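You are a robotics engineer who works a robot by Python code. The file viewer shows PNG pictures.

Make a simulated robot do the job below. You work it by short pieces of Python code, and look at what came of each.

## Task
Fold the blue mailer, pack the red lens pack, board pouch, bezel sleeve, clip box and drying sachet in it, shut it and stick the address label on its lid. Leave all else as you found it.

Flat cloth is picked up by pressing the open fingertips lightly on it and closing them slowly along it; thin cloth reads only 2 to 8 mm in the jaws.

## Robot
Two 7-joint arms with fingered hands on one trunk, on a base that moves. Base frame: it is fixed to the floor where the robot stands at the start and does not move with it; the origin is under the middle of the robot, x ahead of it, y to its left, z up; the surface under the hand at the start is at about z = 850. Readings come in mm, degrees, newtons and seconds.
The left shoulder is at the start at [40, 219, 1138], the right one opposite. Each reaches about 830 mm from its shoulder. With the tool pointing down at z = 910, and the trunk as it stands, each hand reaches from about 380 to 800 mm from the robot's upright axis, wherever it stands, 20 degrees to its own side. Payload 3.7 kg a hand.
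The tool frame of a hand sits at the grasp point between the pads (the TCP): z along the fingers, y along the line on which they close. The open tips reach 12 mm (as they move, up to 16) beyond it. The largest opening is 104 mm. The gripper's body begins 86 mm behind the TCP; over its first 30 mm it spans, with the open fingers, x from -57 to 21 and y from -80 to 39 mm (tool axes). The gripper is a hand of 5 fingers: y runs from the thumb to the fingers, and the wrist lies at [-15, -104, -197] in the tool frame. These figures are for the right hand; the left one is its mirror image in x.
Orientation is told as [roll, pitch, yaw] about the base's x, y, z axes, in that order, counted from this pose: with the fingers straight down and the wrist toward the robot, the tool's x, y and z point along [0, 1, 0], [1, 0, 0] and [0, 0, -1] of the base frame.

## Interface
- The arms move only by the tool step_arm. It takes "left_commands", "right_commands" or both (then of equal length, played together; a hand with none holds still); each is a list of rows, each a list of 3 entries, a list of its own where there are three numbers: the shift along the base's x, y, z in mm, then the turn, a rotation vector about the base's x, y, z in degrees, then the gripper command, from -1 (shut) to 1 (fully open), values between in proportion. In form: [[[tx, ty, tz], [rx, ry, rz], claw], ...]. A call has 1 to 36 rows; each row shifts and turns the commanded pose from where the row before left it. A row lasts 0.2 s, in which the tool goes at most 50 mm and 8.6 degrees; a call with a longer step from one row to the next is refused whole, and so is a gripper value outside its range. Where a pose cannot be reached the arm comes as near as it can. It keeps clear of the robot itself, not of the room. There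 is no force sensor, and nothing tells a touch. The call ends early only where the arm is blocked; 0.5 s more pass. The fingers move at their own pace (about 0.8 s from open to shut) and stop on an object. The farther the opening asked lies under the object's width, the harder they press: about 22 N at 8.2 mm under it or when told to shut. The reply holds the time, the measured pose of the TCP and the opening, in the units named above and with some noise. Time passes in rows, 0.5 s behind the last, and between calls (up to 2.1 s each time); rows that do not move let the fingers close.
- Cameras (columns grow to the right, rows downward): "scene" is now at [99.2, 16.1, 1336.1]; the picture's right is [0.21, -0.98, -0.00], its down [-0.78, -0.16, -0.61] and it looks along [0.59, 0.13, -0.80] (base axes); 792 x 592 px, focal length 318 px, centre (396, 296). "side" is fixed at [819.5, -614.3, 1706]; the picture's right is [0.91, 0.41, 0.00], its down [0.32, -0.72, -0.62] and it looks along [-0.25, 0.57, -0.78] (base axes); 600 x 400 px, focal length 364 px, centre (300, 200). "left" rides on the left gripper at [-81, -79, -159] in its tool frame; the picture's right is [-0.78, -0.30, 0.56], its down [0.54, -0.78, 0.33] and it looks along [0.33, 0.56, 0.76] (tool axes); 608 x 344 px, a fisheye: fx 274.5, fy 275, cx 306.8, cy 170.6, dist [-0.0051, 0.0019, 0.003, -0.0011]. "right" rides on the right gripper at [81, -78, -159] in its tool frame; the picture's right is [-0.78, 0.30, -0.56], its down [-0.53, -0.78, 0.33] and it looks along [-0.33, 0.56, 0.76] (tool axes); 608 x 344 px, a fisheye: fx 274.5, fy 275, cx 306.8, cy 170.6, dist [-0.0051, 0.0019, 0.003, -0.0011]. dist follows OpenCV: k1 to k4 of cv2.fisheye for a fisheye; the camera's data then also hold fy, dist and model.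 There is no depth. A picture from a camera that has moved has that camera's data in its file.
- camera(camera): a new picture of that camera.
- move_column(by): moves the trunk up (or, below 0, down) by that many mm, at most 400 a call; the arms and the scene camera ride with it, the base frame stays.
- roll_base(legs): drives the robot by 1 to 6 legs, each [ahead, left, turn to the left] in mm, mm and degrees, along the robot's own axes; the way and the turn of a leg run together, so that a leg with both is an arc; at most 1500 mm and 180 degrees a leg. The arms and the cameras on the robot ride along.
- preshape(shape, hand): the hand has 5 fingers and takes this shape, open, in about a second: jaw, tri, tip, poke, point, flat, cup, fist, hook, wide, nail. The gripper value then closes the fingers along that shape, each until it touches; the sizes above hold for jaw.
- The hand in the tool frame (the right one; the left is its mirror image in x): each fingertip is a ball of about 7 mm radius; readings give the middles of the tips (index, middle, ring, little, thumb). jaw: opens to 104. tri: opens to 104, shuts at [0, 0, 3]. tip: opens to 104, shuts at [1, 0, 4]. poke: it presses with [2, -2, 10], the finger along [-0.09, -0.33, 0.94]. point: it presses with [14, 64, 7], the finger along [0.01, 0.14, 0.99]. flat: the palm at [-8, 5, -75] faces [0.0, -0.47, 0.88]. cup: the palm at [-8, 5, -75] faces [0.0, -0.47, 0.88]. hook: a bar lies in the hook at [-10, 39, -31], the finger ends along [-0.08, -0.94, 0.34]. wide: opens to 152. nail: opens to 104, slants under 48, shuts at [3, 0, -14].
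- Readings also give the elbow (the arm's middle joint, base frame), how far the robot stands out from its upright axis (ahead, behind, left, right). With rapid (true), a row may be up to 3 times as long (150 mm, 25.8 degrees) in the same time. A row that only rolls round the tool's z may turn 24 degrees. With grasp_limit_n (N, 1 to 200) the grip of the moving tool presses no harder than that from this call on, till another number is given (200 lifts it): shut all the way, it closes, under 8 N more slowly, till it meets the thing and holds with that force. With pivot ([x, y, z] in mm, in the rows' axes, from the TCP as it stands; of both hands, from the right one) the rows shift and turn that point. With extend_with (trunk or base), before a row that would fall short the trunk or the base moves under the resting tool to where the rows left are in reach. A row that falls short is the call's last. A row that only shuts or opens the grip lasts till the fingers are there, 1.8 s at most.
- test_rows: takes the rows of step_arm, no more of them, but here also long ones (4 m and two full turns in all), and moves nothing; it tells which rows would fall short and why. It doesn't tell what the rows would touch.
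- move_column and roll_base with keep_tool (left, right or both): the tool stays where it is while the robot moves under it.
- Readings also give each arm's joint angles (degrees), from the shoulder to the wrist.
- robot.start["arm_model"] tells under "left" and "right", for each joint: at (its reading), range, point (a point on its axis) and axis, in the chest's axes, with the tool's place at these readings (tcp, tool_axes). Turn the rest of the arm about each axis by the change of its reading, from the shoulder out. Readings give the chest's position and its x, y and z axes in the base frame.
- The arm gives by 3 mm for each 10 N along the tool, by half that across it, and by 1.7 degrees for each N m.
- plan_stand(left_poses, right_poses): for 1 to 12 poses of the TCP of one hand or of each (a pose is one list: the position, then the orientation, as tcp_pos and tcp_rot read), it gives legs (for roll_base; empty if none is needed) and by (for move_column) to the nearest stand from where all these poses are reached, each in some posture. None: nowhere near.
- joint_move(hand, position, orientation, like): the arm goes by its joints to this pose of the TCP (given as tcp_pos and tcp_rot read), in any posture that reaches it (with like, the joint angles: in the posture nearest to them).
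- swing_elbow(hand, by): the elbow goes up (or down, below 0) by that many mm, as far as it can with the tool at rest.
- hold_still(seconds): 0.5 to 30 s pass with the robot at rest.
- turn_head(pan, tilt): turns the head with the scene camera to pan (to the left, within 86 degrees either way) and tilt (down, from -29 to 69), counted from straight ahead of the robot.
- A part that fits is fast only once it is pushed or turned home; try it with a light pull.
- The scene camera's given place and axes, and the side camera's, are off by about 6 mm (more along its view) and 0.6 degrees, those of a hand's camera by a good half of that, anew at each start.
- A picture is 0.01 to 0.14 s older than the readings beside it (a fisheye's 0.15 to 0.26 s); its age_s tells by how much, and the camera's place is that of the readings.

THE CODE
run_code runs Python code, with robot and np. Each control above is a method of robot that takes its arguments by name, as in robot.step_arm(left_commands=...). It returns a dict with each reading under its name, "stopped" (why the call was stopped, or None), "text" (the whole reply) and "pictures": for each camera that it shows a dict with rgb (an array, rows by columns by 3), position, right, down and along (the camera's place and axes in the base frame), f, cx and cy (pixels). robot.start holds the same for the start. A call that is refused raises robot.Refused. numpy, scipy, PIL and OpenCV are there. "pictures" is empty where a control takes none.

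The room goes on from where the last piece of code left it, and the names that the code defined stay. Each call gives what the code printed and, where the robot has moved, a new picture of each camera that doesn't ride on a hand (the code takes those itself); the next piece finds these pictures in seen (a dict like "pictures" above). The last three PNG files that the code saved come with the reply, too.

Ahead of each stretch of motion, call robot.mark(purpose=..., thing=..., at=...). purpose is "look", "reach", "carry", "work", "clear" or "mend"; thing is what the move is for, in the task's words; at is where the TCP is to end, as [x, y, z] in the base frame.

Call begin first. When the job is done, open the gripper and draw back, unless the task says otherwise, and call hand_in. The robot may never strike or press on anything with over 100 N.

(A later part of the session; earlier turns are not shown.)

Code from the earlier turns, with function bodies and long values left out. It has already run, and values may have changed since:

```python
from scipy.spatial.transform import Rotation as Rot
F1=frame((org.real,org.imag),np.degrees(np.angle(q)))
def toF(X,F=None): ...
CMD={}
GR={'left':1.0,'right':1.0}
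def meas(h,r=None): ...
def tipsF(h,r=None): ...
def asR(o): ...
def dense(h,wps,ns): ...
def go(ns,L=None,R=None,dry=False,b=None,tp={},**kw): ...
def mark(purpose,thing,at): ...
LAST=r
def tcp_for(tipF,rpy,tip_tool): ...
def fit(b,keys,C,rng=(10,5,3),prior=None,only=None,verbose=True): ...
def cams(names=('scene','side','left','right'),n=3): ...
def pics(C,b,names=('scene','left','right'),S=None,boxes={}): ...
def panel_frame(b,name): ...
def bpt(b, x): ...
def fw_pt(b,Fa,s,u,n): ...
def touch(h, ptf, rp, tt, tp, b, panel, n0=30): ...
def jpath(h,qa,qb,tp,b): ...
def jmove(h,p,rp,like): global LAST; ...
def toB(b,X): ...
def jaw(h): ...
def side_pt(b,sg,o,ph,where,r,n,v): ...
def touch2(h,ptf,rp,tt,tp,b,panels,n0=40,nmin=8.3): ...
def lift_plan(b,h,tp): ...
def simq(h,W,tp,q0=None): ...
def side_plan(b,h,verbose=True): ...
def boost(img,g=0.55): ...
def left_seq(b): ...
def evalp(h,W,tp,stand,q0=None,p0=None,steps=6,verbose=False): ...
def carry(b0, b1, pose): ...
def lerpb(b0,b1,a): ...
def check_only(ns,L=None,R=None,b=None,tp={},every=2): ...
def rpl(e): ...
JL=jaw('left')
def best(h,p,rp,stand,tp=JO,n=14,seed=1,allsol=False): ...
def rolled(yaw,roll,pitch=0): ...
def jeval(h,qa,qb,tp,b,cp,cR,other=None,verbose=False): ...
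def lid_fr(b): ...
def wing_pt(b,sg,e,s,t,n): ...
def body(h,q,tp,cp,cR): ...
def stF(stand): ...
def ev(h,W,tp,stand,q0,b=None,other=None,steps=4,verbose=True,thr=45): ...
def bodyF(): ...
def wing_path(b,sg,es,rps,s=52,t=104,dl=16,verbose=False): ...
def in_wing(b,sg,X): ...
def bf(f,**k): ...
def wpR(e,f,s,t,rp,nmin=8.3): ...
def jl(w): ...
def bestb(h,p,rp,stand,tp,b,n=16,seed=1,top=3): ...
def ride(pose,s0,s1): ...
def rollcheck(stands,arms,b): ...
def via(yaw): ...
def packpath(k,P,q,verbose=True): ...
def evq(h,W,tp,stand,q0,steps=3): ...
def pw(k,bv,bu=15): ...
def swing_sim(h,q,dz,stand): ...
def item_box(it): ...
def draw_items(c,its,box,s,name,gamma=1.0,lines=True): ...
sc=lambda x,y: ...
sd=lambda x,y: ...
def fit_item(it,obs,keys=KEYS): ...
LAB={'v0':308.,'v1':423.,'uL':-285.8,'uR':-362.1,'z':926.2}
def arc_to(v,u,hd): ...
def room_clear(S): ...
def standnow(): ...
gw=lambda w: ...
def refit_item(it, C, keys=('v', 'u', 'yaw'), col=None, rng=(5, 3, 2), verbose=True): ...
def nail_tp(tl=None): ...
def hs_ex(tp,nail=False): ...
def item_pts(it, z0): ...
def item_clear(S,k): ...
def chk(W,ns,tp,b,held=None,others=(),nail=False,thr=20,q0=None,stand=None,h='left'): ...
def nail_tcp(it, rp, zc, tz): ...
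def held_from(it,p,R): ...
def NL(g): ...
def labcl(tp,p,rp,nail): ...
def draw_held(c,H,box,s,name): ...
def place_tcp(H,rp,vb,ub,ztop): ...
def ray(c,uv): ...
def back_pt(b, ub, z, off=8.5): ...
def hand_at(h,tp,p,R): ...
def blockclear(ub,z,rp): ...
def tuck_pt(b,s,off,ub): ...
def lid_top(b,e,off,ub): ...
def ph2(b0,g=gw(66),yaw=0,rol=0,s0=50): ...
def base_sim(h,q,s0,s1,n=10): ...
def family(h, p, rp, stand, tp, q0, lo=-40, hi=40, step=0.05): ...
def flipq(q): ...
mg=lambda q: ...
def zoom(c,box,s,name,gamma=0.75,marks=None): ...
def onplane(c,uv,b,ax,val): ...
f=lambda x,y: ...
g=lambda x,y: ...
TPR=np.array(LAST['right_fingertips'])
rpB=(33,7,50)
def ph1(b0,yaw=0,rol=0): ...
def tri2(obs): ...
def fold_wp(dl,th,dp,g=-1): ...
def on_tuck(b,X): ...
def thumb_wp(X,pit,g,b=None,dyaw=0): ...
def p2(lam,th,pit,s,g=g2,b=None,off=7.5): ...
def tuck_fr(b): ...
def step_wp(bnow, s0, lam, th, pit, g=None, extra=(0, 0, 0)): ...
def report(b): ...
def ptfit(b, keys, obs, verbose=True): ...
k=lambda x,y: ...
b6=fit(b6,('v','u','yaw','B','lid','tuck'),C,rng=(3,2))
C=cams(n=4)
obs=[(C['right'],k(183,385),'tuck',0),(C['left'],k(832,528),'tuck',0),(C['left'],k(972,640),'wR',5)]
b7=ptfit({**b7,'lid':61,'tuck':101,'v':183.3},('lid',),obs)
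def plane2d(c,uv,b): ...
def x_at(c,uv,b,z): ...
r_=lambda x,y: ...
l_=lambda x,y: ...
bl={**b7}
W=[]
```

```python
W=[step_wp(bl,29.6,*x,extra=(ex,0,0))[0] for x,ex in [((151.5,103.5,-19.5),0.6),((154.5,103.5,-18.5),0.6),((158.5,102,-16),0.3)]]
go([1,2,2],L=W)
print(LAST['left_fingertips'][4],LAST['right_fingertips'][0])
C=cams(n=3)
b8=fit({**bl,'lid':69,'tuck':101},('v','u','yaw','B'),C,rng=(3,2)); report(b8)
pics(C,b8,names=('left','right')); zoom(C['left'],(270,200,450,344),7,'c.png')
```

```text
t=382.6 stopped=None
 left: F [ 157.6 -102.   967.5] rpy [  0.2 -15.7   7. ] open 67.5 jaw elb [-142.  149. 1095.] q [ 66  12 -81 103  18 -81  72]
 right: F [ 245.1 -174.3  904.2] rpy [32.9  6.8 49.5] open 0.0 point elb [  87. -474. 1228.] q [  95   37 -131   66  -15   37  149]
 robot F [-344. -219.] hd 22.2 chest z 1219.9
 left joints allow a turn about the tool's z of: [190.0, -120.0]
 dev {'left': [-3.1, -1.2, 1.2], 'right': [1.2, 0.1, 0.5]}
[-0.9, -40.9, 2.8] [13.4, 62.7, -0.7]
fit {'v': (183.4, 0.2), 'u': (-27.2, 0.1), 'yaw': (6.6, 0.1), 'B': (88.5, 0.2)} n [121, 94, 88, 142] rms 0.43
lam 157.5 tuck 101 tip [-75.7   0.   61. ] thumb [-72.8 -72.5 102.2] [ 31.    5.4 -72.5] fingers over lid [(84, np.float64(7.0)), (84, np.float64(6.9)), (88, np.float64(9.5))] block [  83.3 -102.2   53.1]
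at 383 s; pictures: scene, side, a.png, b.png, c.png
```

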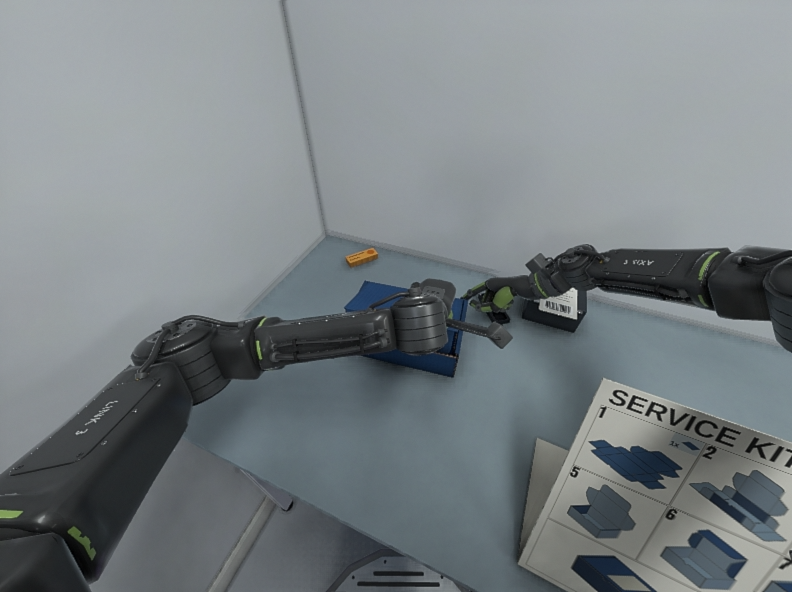

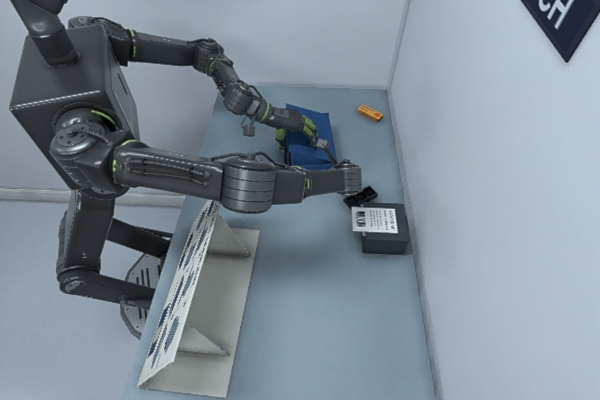

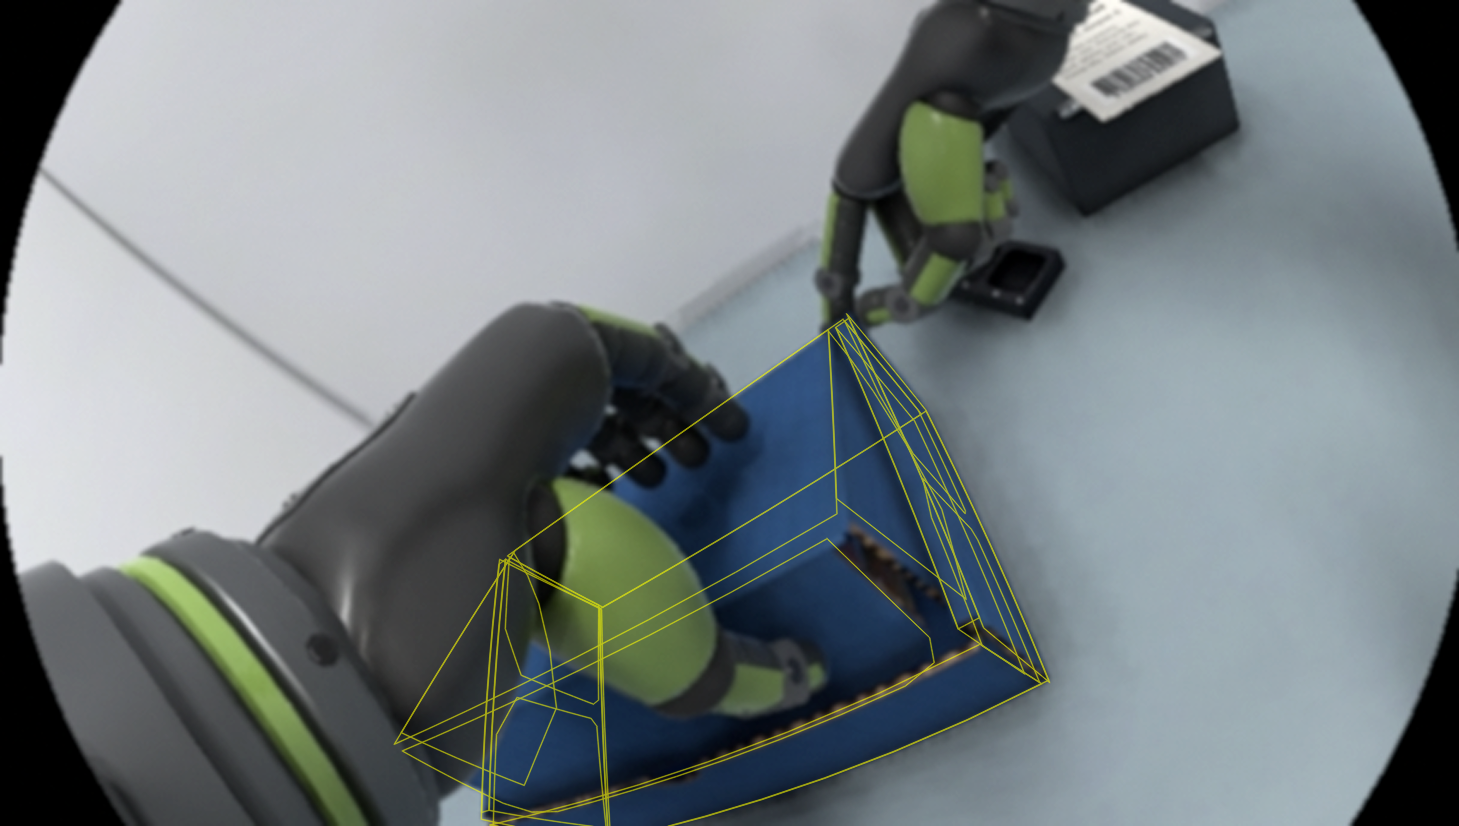

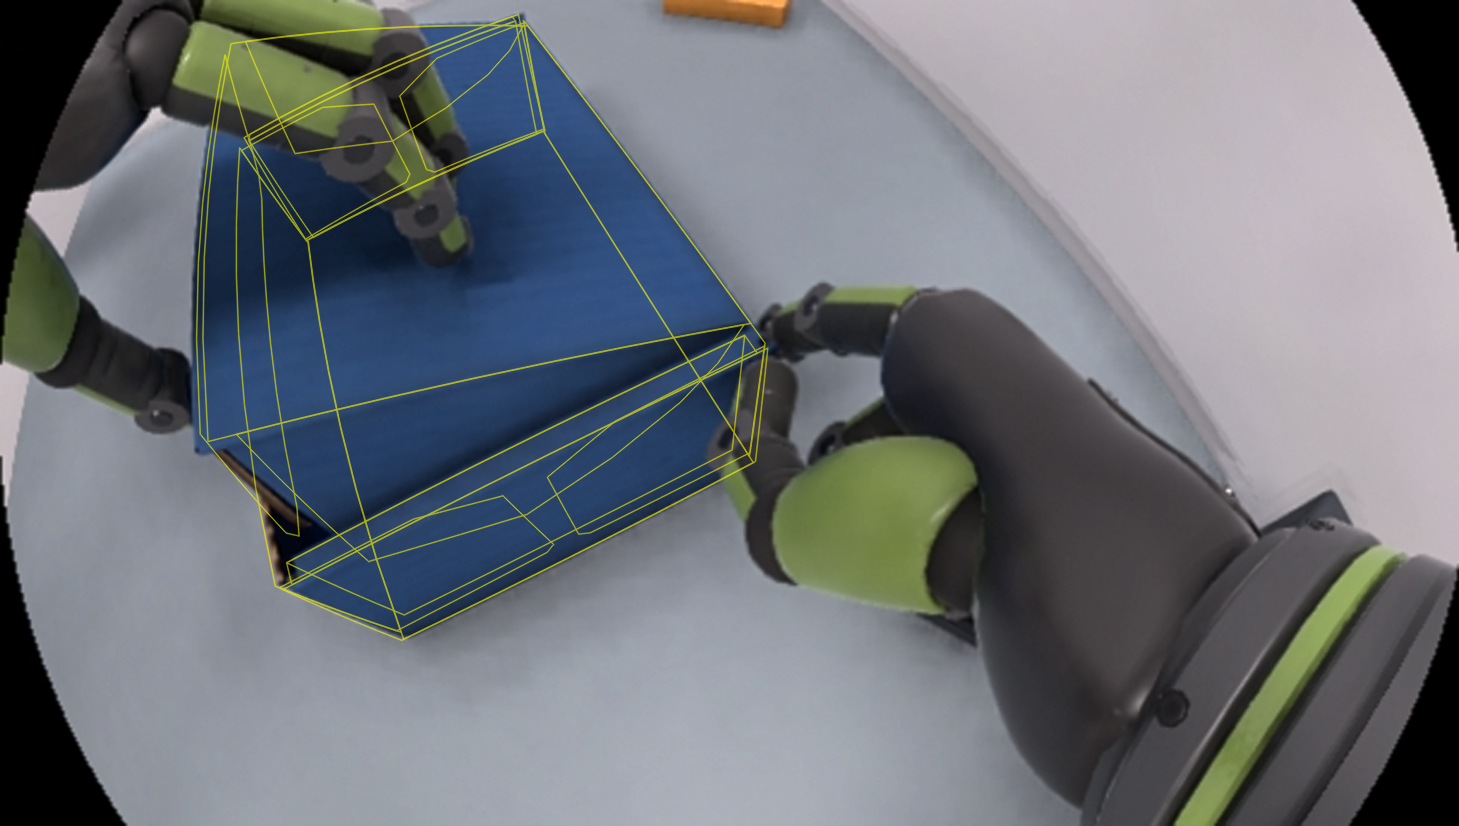

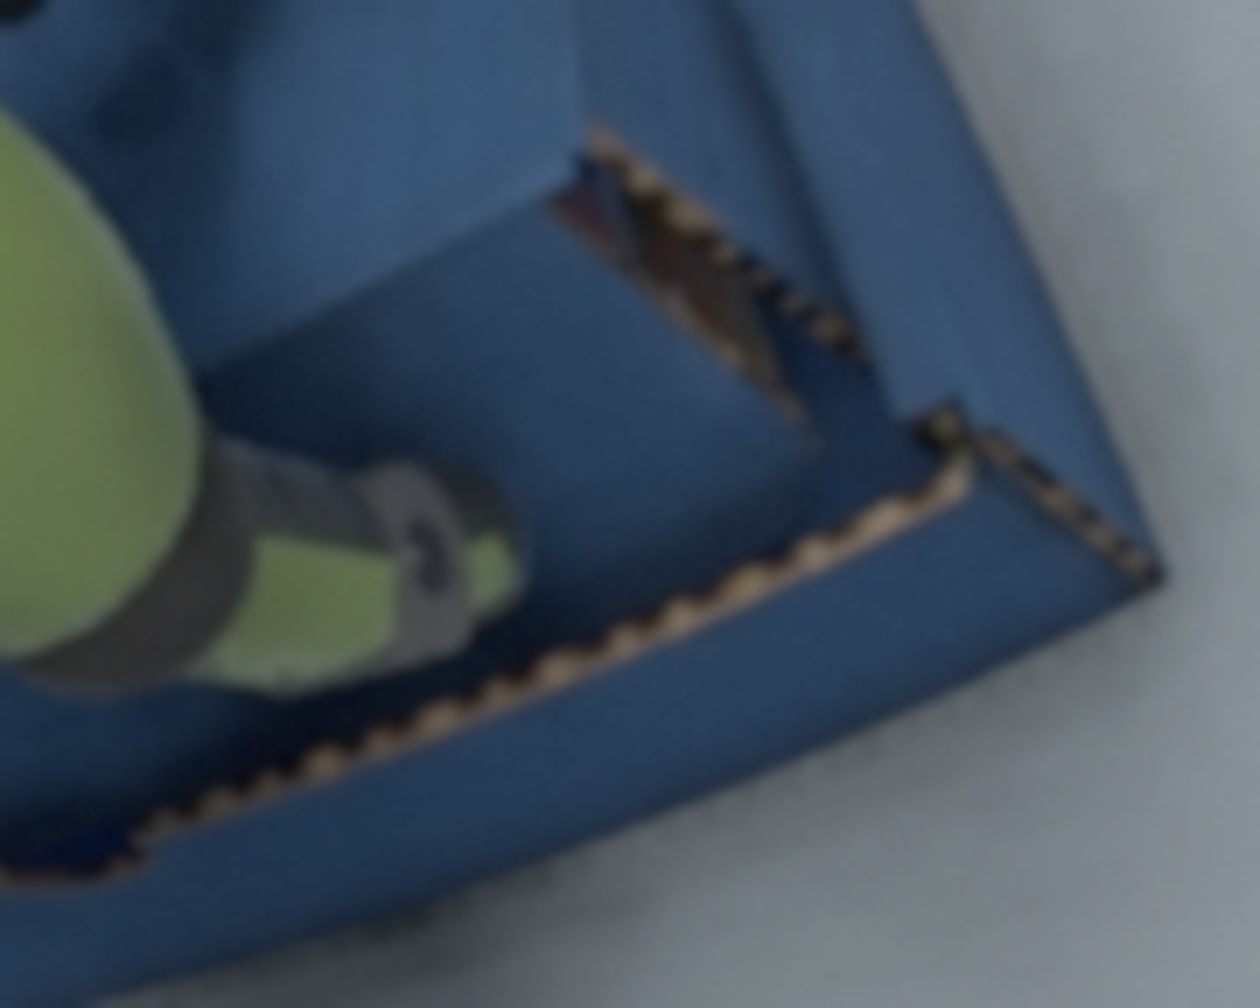

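```python
bl={**b8,'B':89,'lid':69.7,'tuck':102}; report(bl)
wA,bbA,s=step_wp(bl,28,163,99,-12)
T=wA[0]+JL(wA[2])@asR(wA[1]).T; h,a,n=lid_fr(bbA); xI=toB(bbA,T[0]); print('A',toB(bbA,T[4]).round(1),xI.round(1),(xI-h)@a,-(xI-h)@n-8.3)
def idx_wp(lam,e,pit,g,off=8.3):
    bb={**bl,'lid':lam-bl['B']}; rp=(0,pit,7.0); return (tcp_for(lid_top(bb,e,off,xI[1]),rp,JL(g)[0]),rp,g)
W=[wA,idx_wp(166,77,-6,gw(90)),idx_wp(171,78,-3,gw(103)),idx_wp(182,80,-3,gw(103))]
ns=[2,2,2,3]
D=dense('left',W,ns)
for p,R,g in D:
    T=p+JL(g)@R.T; print(toB(bl,T[4]).round(1),toB(bl,T[0]).round(1),round(g,2))
```

```text
lam 158.7 tuck 102 tip [-74.7  -0.   57.5] thumb [-72.8 -72.5 102.2] [ 27.6   5.3 -72.5] fingers over lid [(83, np.float64(9.0)), (83, np.float64(8.9)), (86, np.float64(11.6))] block [  83.3 -102.2   53.1]
A [-72.7 -70.7  89.8] [  7.8 -76.3 105.9] 75.4507716102165 -1.1819605161429605
[-70.9 -70.7  92.4] [  8.9 -76.3 111.3] 0.29
[-72.7 -70.7  89.8] [  7.8 -76.3 105.9] 0.29
[-84.6 -70.8  91.4] [  7.5 -76.3 105. ] 0.5
[-98.4 -71.   93.8] [  5.1 -76.3 103.7] 0.71
[-107.5  -71.1   93.7] [  2.8 -76.3 101.4] 0.84
[-114.8  -71.1   92.3] [  2.1 -76.3  97.4] 0.96
[-117.   -71.1   88.5] [ -0.1 -76.3  93.6] 0.96
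[-118.7  -71.1   83.5] [ -1.8 -76.3  88.6] 0.96
[-119.3  -71.1   77.4] [ -2.4 -76.3  82.5] 0.96
at 383 s; pictures: none, as the robot has not moved
```

```python
mark('work','mailer lid',W[-1][0])
go(ns,L=W)
print(LAST['left_fingertips'],LAST['right_fingertips'][0])
C=cams(n=3)
b9=fit({**bl,'B':88,'lid':92,'tuck':88},('v','u','yaw'),C,rng=(5,3,2)); report(b9); print([toB(b9,x).round(1) for x in tipsF('left')[:3]])
zoom(C['left'],(150,60,500,344),4,'a.png'); zoom(C['right'],(40,0,380,300),4,'b.png')
```

```text
t=384.9 stopped=None
 left: F [ 131.6 -104.7  937.1] rpy [-0.2 -3.7  7.3] open 103.5 jaw elb [-139.  144. 1091.] q [ 65  12 -80 100  29 -84  69]
 right: F [ 244.  -175.3  904.7] rpy [33.   6.9 50.2] open 95.9 point elb [  87. -474. 1228.] q [  94   37 -131   66  -15   37  148]
 robot F [-344. -219.] hd 22.2 chest z 1220.0
 left joints allow a turn about the tool's z of: [150.0, -110.0]
 dev {'left': [0.2, -0.4, 3.0], 'right': [0.0, -0.9, 1.0]}
[[-6.0, 57.8, 2.9], [11.8, 60.2, 2.8], [28.0, 58.9, 0.8], [42.6, 56.6, -19.6], [0.5, -58.8, 2.1]] [14.0, 61.8, 0.5]
fit {'v': (179.2, 0.2), 'u': (-27.5, 0.1), 'yaw': (5.8, 0.1)} n [115, 170, 106, 190] rms 0.94
lam 180 tuck 88 tip [-73.4  -0.    2.5] thumb [-113.7  -73.1   79.7] [ -3.8  42.9 -73.1] fingers over lid [(76, np.float64(1.2)), (74, np.float64(1.4)), (76, np.float64(3.3))] block [  85.5 -101.5   52.9]
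[array([  2.9, -76.5,  86.5]), array([  4.8, -58.7,  86.6]), array([  3. , -42.5,  88.5])]
at 385 s; pictures: scene, side, a.png, b.png
```

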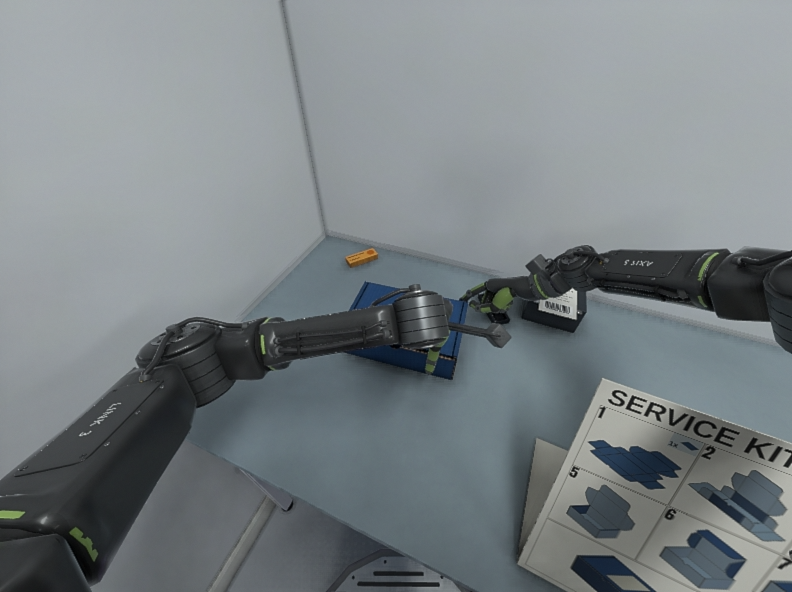

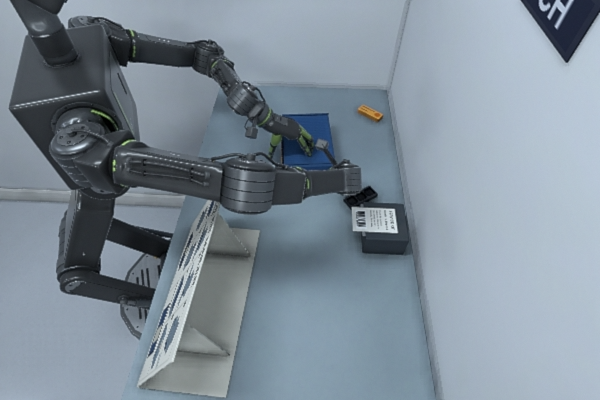

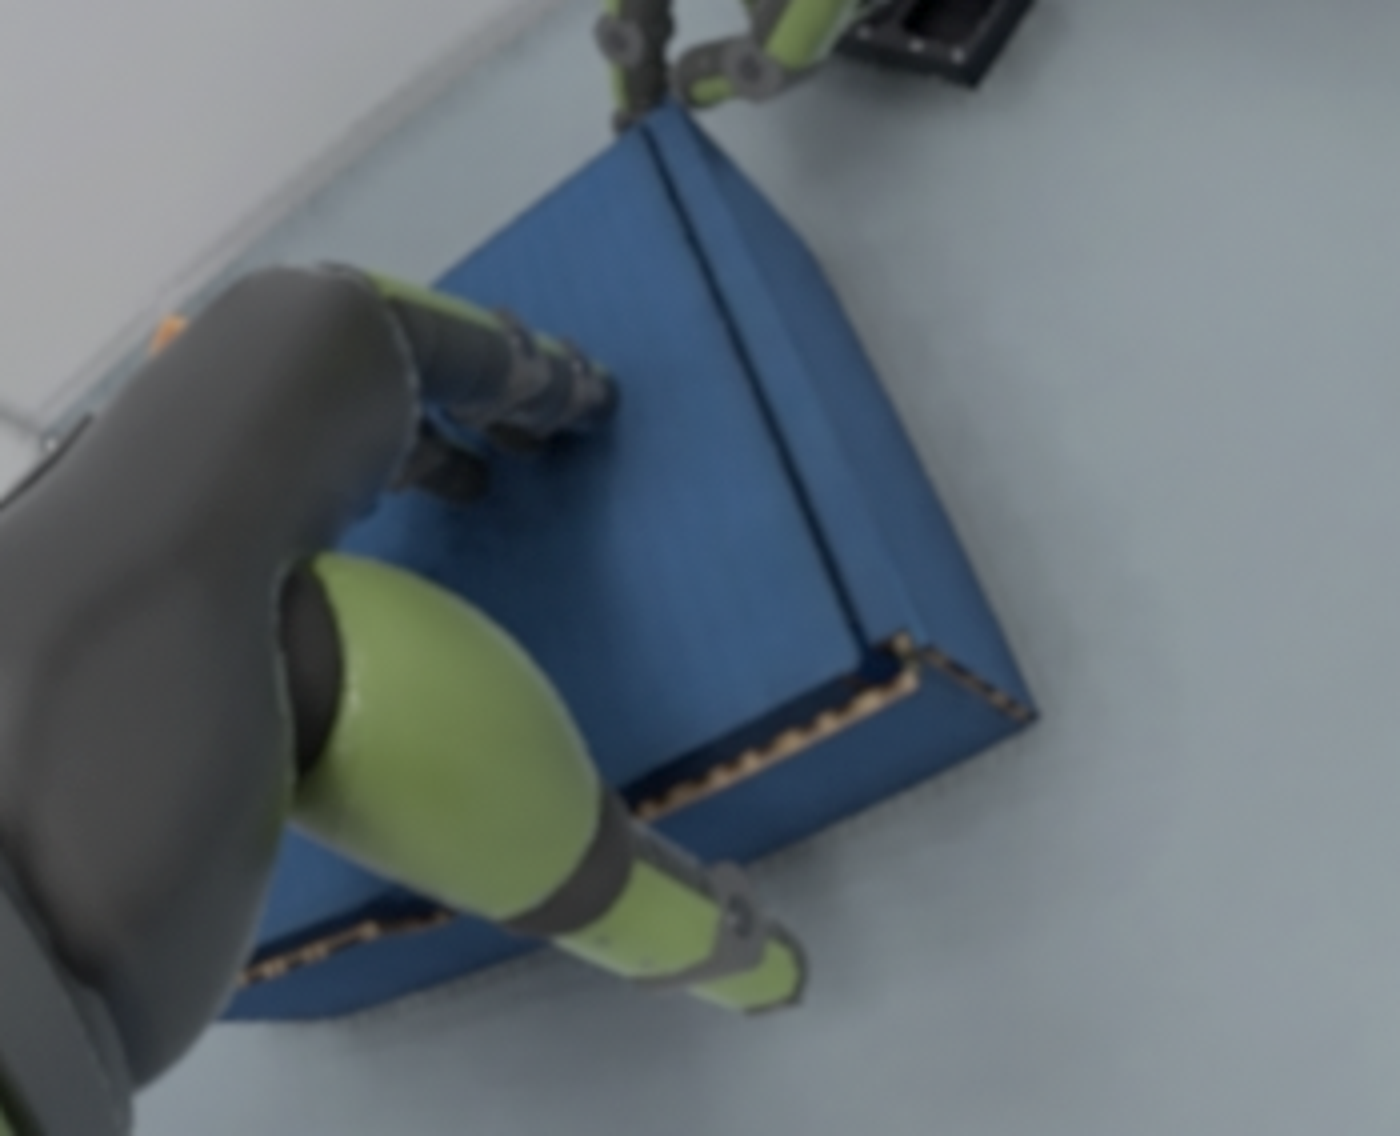

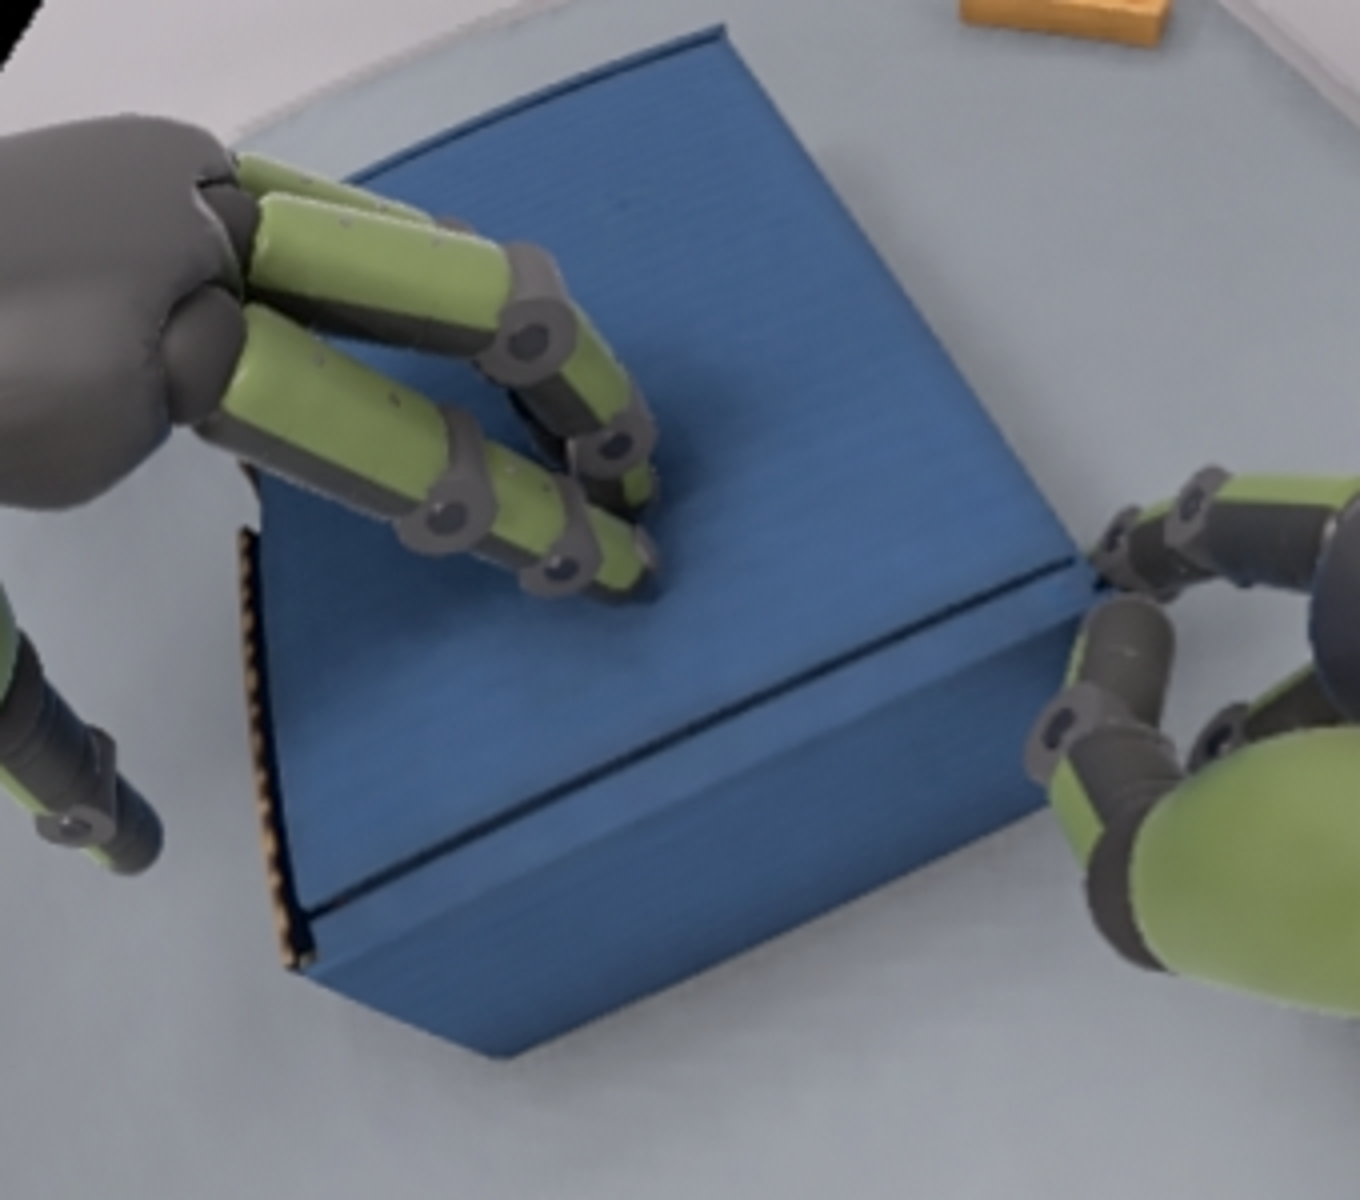

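```python
p0,R0=CMD['left']; g=GR['left']
mark('work','mailer lid',p0+[0,0,-2.5])
go([1,1],L=[(p0+[0,0,-2.5],R0,g),(p0+[0,0,-2.5],R0,g)],quiet=True)
print([toB(b9,x).round(1) for x in tipsF('left')[:3]])
mark('clear','mailer lid',p0+[0,0,18])
go([2,2],L=[(p0+[0,0,6],R0,g),(p0+[0,0,18],R0,g)])
C=cams(n=3); Cv11=C
print([toB(b9,x).round(1) for x in tipsF('left')[:3]])
zoom(C['left'],(150,60,500,344),4,'a.png'); zoom(C['right'],(40,0,380,300),4,'b.png')
```

```text
dev {'left': [-0.6, 0.4, 5.1], 'right': [0.1, -0.9, 0.6]}
[array([  2.1, -68.8,  89.3]), array([ -2. , -52.5,  88.4]), array([ -2. , -35. ,  91.1])]
t=387.0 stopped=None
 left: F [ 130.6 -104.7  954.1] rpy [-0.2 -3.2  7.3] open 103.2 jaw elb [-134.  146. 1102.] q [ 67  12 -78 101  31 -86  68]
 right: F [ 244.4 -175.4  904.8] rpy [33.   6.9 49.9] open 95.9 point elb [  87. -474. 1228.] q [  94   37 -131   66  -15   37  149]
 robot F [-344. -219.] hd 22.2 chest z 1220.0
 left joints allow a turn about the tool's z of: [150.0, -110.0]
 dev {'left': [-0.8, -0.4, 2.0], 'right': [0.4, -1.0, 1.1]}
[array([  1.8, -69.3, 106. ]), array([ -0.6, -53.1, 104.1]), array([ -2.3, -35.5, 107.8])]
at 387 s; pictures: scene, side, a.png, b.png
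```

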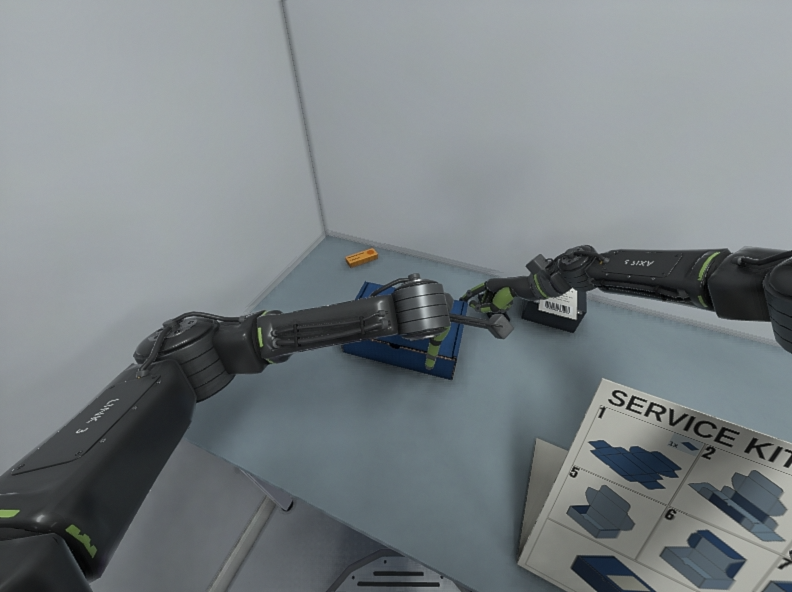

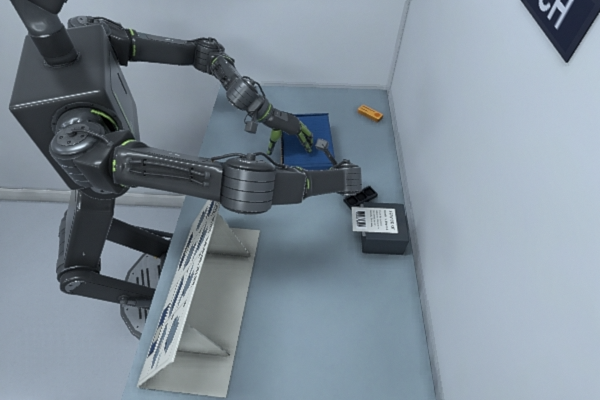

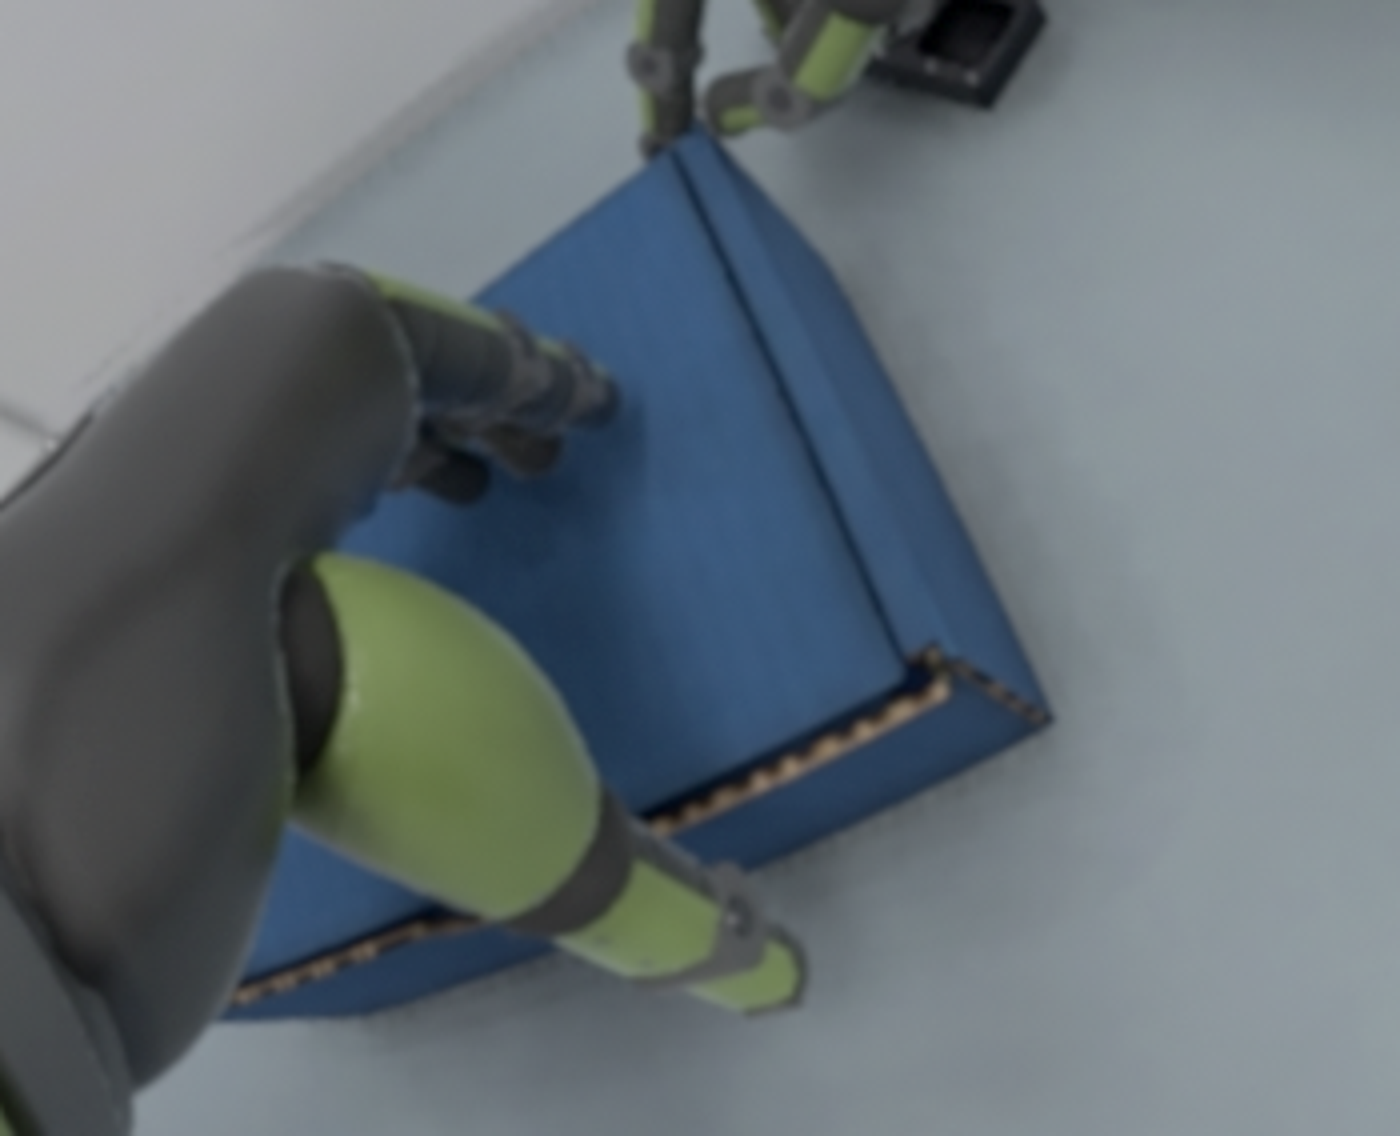

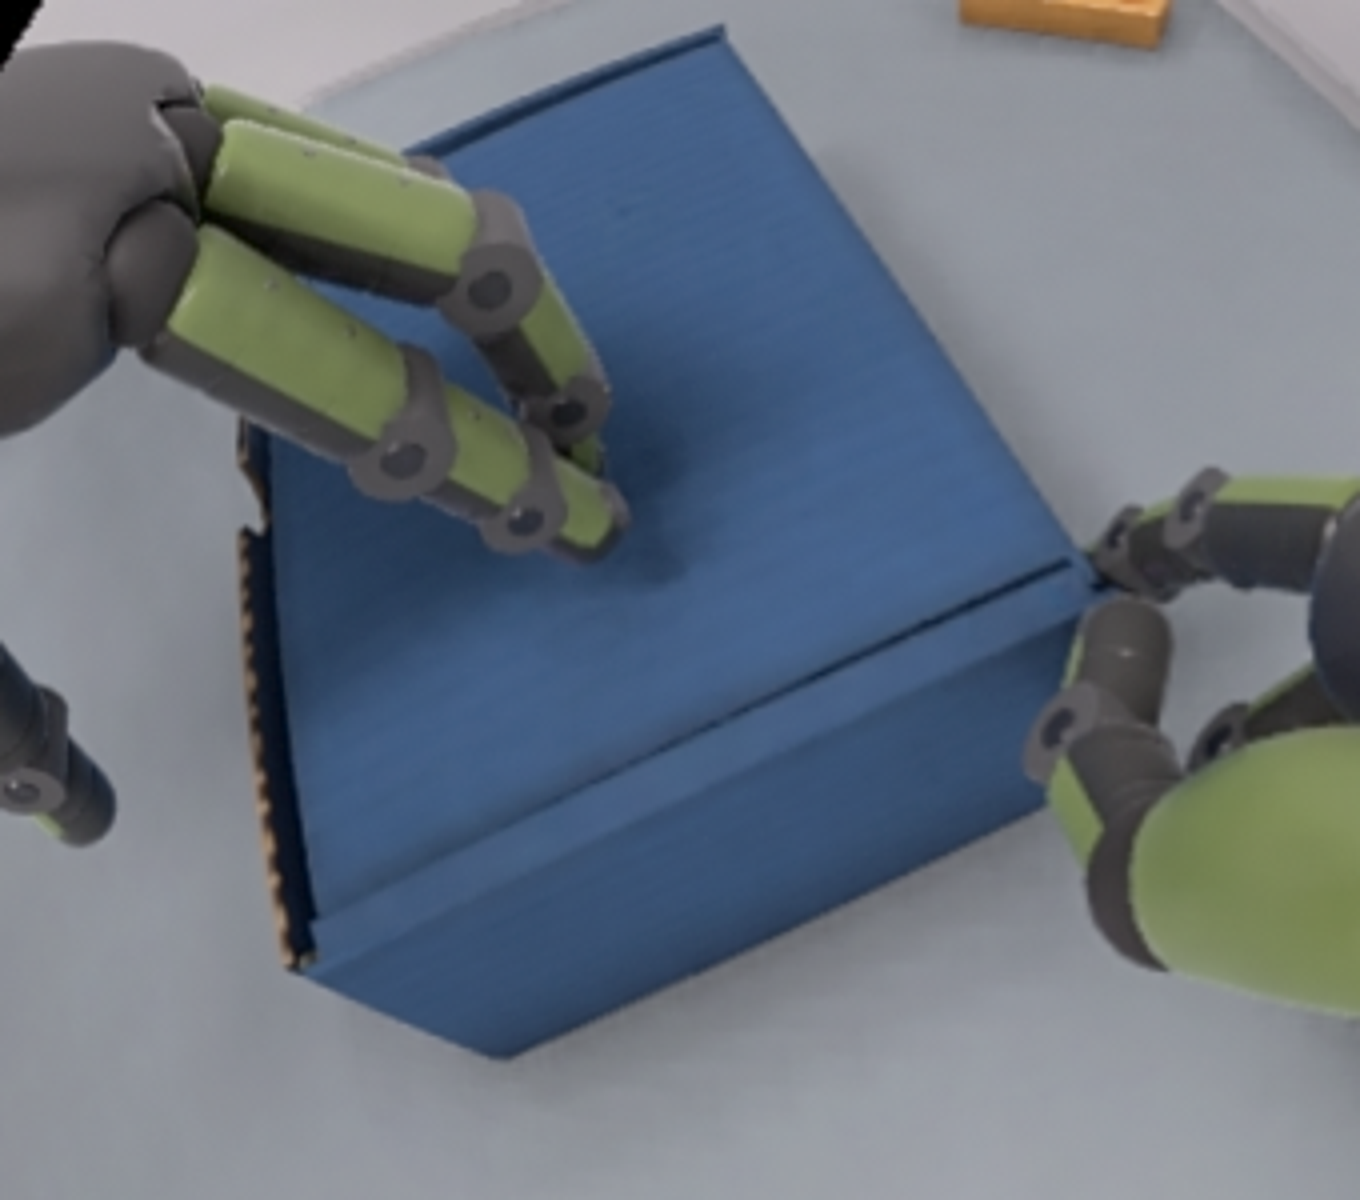

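```python
bl=fit({**b9,'B':89,'lid':92.5,'tuck':87,'F':87},('v','u','yaw'),{k:Cv11[k] for k in('scene','side','right')},rng=(3,2)); print(bl)
print(LAB)
def tri_tp(g):
    t=JL(g).copy(); t[2]=[24.5,-3.5,-62]; t[3]=[36,-4.7,-68]; return t
qL=np.array(LAST['left_joint angles']); qR=np.array(LAST['right_joint angles']); s_now=standnow()
WRo=[(CMD['right'][0]+[12,-8,8],rpB,1),(CMD['right'][0]+[24,-35,90],rpB,1),([268,-250,1170],(12,-25,57),1)]
qRo=chk(WRo,[2,3,5],TPR,bl,thr=40,h='right')
WLo=[(CMD['left'][0]+[-3,-4,14],(0,-5,7),0.6),(CMD['left'][0]+[-10,-20,50],(-8,-22,5),0.2)]
qLo=chk(WLo,[2,3],JL,bl,thr=30)
for stand in [(-345,-300,15,1222),(-345,-280,5,1222),(-345,-222,-3,1222),(-345,-330,20,1222)]:
    print('STAND',stand); rollcheck([s_now,stand],[('left',qLo,JL(1)),('right',qRo,TPR)],bl)
    for rp in [(-25,-60,0),(-15,-60,0)]:
        pl=np.array([318,-324,926.2])-asR(rp)@[0,0,3]
        q=ev('left',[(pl+[-75,20,40],(rp[0],-50,0),0),(pl+[-35,0,0],rp,-0.4),(pl,rp,-0.4)],tri_tp,stand,qLo,b=bl,thr=45)
```

```text
fit {'v': (180.1, 0.1), 'u': (-26.8, 0.2), 'yaw': (6.0, 0.1)} n [81, 177, 193] rms 0.72
{'v': 180.1, 'u': -26.8, 'yaw': 6.0, 'eBL': 90, 'eBR': 90, 'B': 89, 'lid': 92.5, 'F': 87, 'eFR': 90, 'oR': 90, 'iR': 180, 'eFL': 90, 'oL': 88.5, 'iL': 180, 'wL': 84.5, 'wR': 86, 'tuck': 87, 'e': 2.6}
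{'v0': 308.0, 'v1': 423.0, 'uL': -285.8, 'uR': -362.1, 'z': 926.2}
  [ 256 -182  912] [33  7 50] q [  91   38 -126   61  -12   42  137] elb [  84 -485 1212] step [9 4] {'board': 45, 'disp': 39, 'B': (0, 'f0'), 'lid': (7, 'f0'), 'eBR': (4, 'f0'), 'wR': (7, 'f0'), 'oR': (6, 'f0'), 'sR': (7, 'f4'), 'iR': (6, 'f0')}
  [ 268 -209  994] [33  7 50] q [ 102   43 -129   65  -14   49  143] elb [  75 -509 1259] step [35  0] {'board': 53, 'B': (8, 'f0'), 'lid': (10, 'f0'), 'eBR': (9, 'f0'), 'wR': (12, 'f0'), 'oR': (8, 'f0'), 'sR': (11, 'f0'), 'iR': (12, 'f0')}
  [ 268 -250 1170] [ 12 -25  57] q [ 125   65 -125   91  -25   35  131] elb [   1 -622 1296] step [40  8] {}
  [ 128 -108  966] [ 0 -5  7] q [ 66   9 -79 103  24 -91  76] elb [-131  136 1097] step [8 4] {'F': (29, 'f4'), 'lid': (24, 'f1')}
  [ 121 -124 1002] [ -8 -22   5] q [ 63  15 -82 116   7 -85  85] elb [-154  160 1083] step [16  6] {}
STAND (-345, -300, 15, 1222)
{'lF': 54, 'llid': 65, 'ltuck': 65, 'leFR': 57, 'lwR': 71, 'loR': 56, 'lsR': 59, 'liR': 59, 'lboard': 18} [(array([ 127., -260., 1006.]), array([ -8., -22.,  -2.])), (array([ 257., -403., 1174.]), array([ 12., -25.,  50.]))]
  [ 241 -303  967] [-25 -50   0] q [ 50   9 -81  83 -45 -42 118] elb [-139   15 1020]  {'board': -27}
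  [ 281 -323  927] [-25 -60   0] q [ 47  -3 -83  55 -80 -41 150] elb [-130  -52 1011]  {'board': 50, 'table': 3, 'label': 9, 'F': (39, 'arm'), 'eFR': (39, 'arm'), 'oR': (37, 'arm'), 'disp': 35}
  [ 316 -323  927] [-25 -60   0] q [ 51 -10 -84  39 -87 -40 163] elb [-112  -86 1030]  {'table': 4, 'disp': 9, 'label': 7, 'F': (28, 'arm'), 'eFR': (28, 'arm'), 'oR': (25, 'arm'), 'sR': (32, 'arm'), 'iR': (32, 'arm'), 'base': (40, 'arm'), 'lid': (41, 'arm'), 'tuck': (41, 'arm'), 'wR': (40, 'arm')}
  [ 240 -303  968] [-15 -50   0] q [ 54   6 -87  83 -39 -56 111] elb [-120    0 1036]  {'board': -22}
  [ 280 -323  928] [-15 -60   0] q [ 51  -6 -91  55 -64 -53 136] elb [-117  -66 1024]  {'board': 46, 'table': 7, 'label': 11, 'disp': 37}
  [ 315 -323  928] [-15 -60   0] q [ 53 -12 -92  40 -67 -49 146] elb [-106  -99 1040]  {'table': 7, 'disp': 11, 'label': 8}
STAND (-345, -280, 5, 1222)
{'lF': 54, 'llid': 65, 'ltuck': 65, 'leFR': 56, 'lwR': 71, 'loR': 55, 'lsR': 58, 'liR': 58, 'lboard': 12} [(array([ 127., -323., 1006.]), array([ -8., -22., -12.])), (array([ 230., -486., 1174.]), array([ 12., -25.,  40.]))]
  [ 241 -303  967] [-25 -50   0] q [ 50  18 -82  90 -43 -52 118] elb [ -97   39 1025]  {'board': -25}
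  [ 281 -323  927] [-25 -60   0] q [ 48   7 -84  65 -70 -49 142] elb [ -93  -19 1010]  {'board': 50, 'table': 1, 'label': 9, 'F': (41, 'arm'), 'eFR': (41, 'arm'), 'oR': (39, 'arm'), 'disp': 35}
  [ 316 -323  927] [-25 -60   0] q [ 51   2 -84  53 -73 -46 150] elb [ -79  -43 1024]  {'table': 1, 'disp': 9, 'label': 7, 'F': (22, 'arm'), 'eFR': (22, 'arm'), 'oR': (22, 'arm'), 'sR': (24, 'arm'), 'iR': (29, 'arm'), 'base': (41, 'arm'), 'lid': (36, 'arm'), 'tuck': (38, 'arm'), 'wR': (40, 'arm')}
  [ 240 -303  968] [-15 -50   0] q [ 53  14 -87  90 -38 -65 111] elb [ -80   19 1038]  {'board': -25}
  [ 280 -323  928] [-15 -60   0] q [ 51   3 -91  64 -58 -61 131] elb [ -80  -38 1023]  {'board': 46, 'table': 5, 'label': 11, 'disp': 37}
  [ 315 -323  928] [-15 -60   0] q [ 53  -1 -91  53 -59 -56 137] elb [ -71  -61 1034]  {'table': 6, 'disp': 11, 'label': 8}
STAND (-345, -222, -3, 1222)
{'lF': 54, 'llid': 65, 'ltuck': 65, 'leFR': 56, 'lwR': 70, 'loR': 55, 'lsR': 57, 'liR': 58, 'lboard': 18} [(array([ 116., -330., 1006.]), array([ -8., -22., -20.])), (array([ 195., -506., 1174.]), array([ 12., -25.,  32.]))]
  [ 241 -303  967] [-25 -50   0] q [ 51  17 -83  91 -42 -62 118] elb [ -52   57 1029]  {'board': -20}
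  [ 281 -323  927] [-25 -60   0] q [ 49   7 -87  65 -63 -58 138] elb [ -54    3 1016]  {'board': 50, 'table': 0, 'label': 9, 'F': (33, 'arm'), 'eFR': (33, 'arm'), 'oR': (34, 'arm'), 'sR': (37, 'arm'), 'disp': 35, 'iR': (41, 'arm')}
  [ 316 -323  927] [-25 -60   0] q [ 52   4 -87  55 -64 -54 145] elb [ -45  -18 1028]  {'table': 0, 'disp': 9, 'label': 7, 'F': (16, 'arm'), 'lid': (29, 'arm'), 'tuck': (29, 'arm'), 'eFR': (16, 'arm'), 'oR': (15, 'arm'), 'sR': (17, 'arm'), 'iR': (22, 'arm'), 'wR': (34, 'arm'), 'base': (42, 'arm')}
  [ 240 -303  968] [-15 -50   0] q [ 54  13 -88  89 -37 -74 111] elb [ -39   31 1039]  {'board': -23}
  [ 280 -323  928] [-15 -60   0] q [ 52   3 -92  63 -53 -68 129] elb [ -46  -22 1027]  {'board': 46, 'table': 5, 'label': 11, 'disp': 37}
  [ 315 -323  928] [-15 -60   0] q [ 54  -1 -92  53 -53 -63 134] elb [ -41  -42 1037]  {'table': 5, 'disp': 11, 'label': 8, 'F': (35, 'arm'), 'eFR': (35, 'arm'), 'oR': (35, 'arm'), 'sR': (38, 'arm'), 'iR': (41, 'arm')}
STAND (-345, -330, 20, 1222)
{'lF': 54, 'llid': 65, 'ltuck': 65, 'leFR': 57, 'lwR': 71, 'loR': 57, 'lsR': 59, 'liR': 59, 'lboard': 17} [(array([ 122., -249., 1006.]), array([ -8., -22.,   3.])), (array([ 263., -380., 1174.]), array([ 12., -25.,  55.]))]
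  [ 241 -303  967] [-25 -50   0] q [ 49   8 -79  81 -47 -35 117] elb [-166   -8 1016]  {'board': -26}
  [ 281 -323  927] [-25 -60   0] q [ 46  -5 -80  51 -90 -36 157] elb [-152  -78 1009]  {'board': 50, 'table': 5, 'label': 9, 'F': (37, 'arm'), 'eFR': (37, 'arm'), 'oR': (35, 'arm'), 'sR': (43, 'arm'), 'disp': 35, 'iR': (43, 'arm')}
  [ 316 -323  927] [-25 -60   0] q [ 53 -13 -89  34 -91 -39 172] elb [-124 -113 1041]  {'table': 6, 'disp': 9, 'label': 7, 'F': (25, 'arm'), 'eFR': (25, 'arm'), 'oR': (23, 'arm'), 'sR': (29, 'arm'), 'iR': (30, 'arm'), 'base': (41, 'arm'), 'lid': (38, 'arm'), 'tuck': (39, 'arm'), 'wR': (37, 'arm')}
  [ 240 -303  968] [-15 -50   0] q [ 53   5 -86  82 -40 -50 111] elb [-146  -17 1035]  {'board': -22}
  [ 280 -323  928] [-15 -60   0] q [ 50  -7 -90  53 -69 -48 140] elb [-139  -86 1023]  {'board': 46, 'table': 7, 'label': 11, 'disp': 37}
  [ 315 -323  928] [-15 -60   0] q [ 53 -15 -91  36 -74 -44 151] elb [-124 -124 1042]  {'table': 8, 'disp': 11, 'label': 8}
at 387 s; pictures: none, as the robot has not moved
```

```python
WLo=[(CMD['left'][0]+[2,-1,16],(0,-6,7),0.96),([175,-115,990],(-3,-16,5),0.96),([235,-140,1000],(-6,-30,3),0.96)]
qLo=chk(WLo,[2,3,5],JL,bl,thr=30)
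KL=(-343,-288,7); KLS=(KL[0]-3,KL[1]-3,KL[2],1222)
q=base_sim('left',qLo,s_now,KLS); print(q.round())
rollcheck([s_now,KLS],[('right',qRo,TPR)],bl)
rpLb=(-12,-56,0); pl=np.array([322,-324,926.2])-asR(rpLb)@[1,0,3]
Wl=[([262,-225,990],(-9,-42,2),-0.1),(pl+[-45,10,22],(-12,-53,0),-0.45),(pl+[-32,0,0],rpLb,-0.52),(pl,rpLb,-0.52)]
q=ev('left',Wl,tri_tp,KLS,q,b=bl,thr=45)
# carry and place
pp=bpt(bl,(-44,-22,96))
ev('left',[(pl+[3,0,50],rpLb,-1),([275,-260,1020],(-8,-54,2),-1),([190,-130,1030],(-4,-52,5),-1),(pp+[0,0,50],(0,-52,6),-1),(pp,(0,-56,6),-1)],tri_tp,KLS,q,b=bl,thr=45);
```

```text
[ 133 -105  968] [ 0 -6  7] q [ 67  10 -79 103  23 -91  76] elb [-132  137 1098] step [8 5] {'lid': (27, 'f1')}
  [ 175 -115  990] [ -3 -16   5] q [ 67   9 -80 100  16 -81  78] elb [-130  136 1100] step [19  4] {'F': (29, 'f4')}
  [ 235 -140 1000] [ -6 -30   3] q [ 65   5 -82  90   0 -66  84] elb [-124  114 1089] step [14  3] {'oR': (28, 'f4'), 'sR': (28, 'f4'), 'iR': (29, 'f4')}
[ 62.  34. -77. 107.   1. -68.  87.]
{} [(array([ 235., -477., 1174.]), array([ 12., -25.,  42.]))]
  [ 262 -225  990] [ -9 -42   2] q [ 57  21 -80  95 -21 -65  97] elb [ -91   56 1062]  {'oR': (44, 'f4'), 'sR': (44, 'f4'), 'board': 53}
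  [ 274 -314  950] [-12 -53   0] q [ 52   6 -85  75 -46 -59 115] elb [ -89  -24 1027]  {'board': 57, 'label': 31}
  [ 287 -324  928] [-12 -56   0] q [ 51   1 -87  64 -54 -58 124] elb [ -89  -51 1022]  {'board': 61, 'label': 6, 'table': 21, 'disp': 30}
  [ 319 -324  928] [-12 -56   0] q [ 53  -3 -86  53 -55 -53 129] elb [ -80  -73 1034]  {'table': 21, 'disp': 7, 'label': 5}
  [ 322 -324  978] [-12 -56   0] q [ 56   0 -83  63 -48 -54 119] elb [ -70  -55 1048]  {'table': 34, 'disp': 12, 'label': -3}
  [ 275 -260 1020] [ -8 -54   2] q [ 56  14 -80  89 -37 -66 102] elb [ -84   19 1050]  {'board': 55}
  [ 190 -130 1030] [ -4 -52   5] q [ 51  38 -79 117 -35 -76  97] elb [-151  133 1060]  {'board': 33}
  [139 -53 998] [  0 -52   6] q [ 44  51 -81 124 -42 -77 103] elb [-214  183 1071]  {}
  [139 -53 948] [  0 -56   6] q [ 39  48 -85 114 -55 -77 112] elb [-219  169 1047]  {'F': (3, 'f4'), 'lid': (5, 'f4'), 'tuck': (9, 'f4'), 'table': 42}
at 387 s; pictures: none, as the robot has not moved
```

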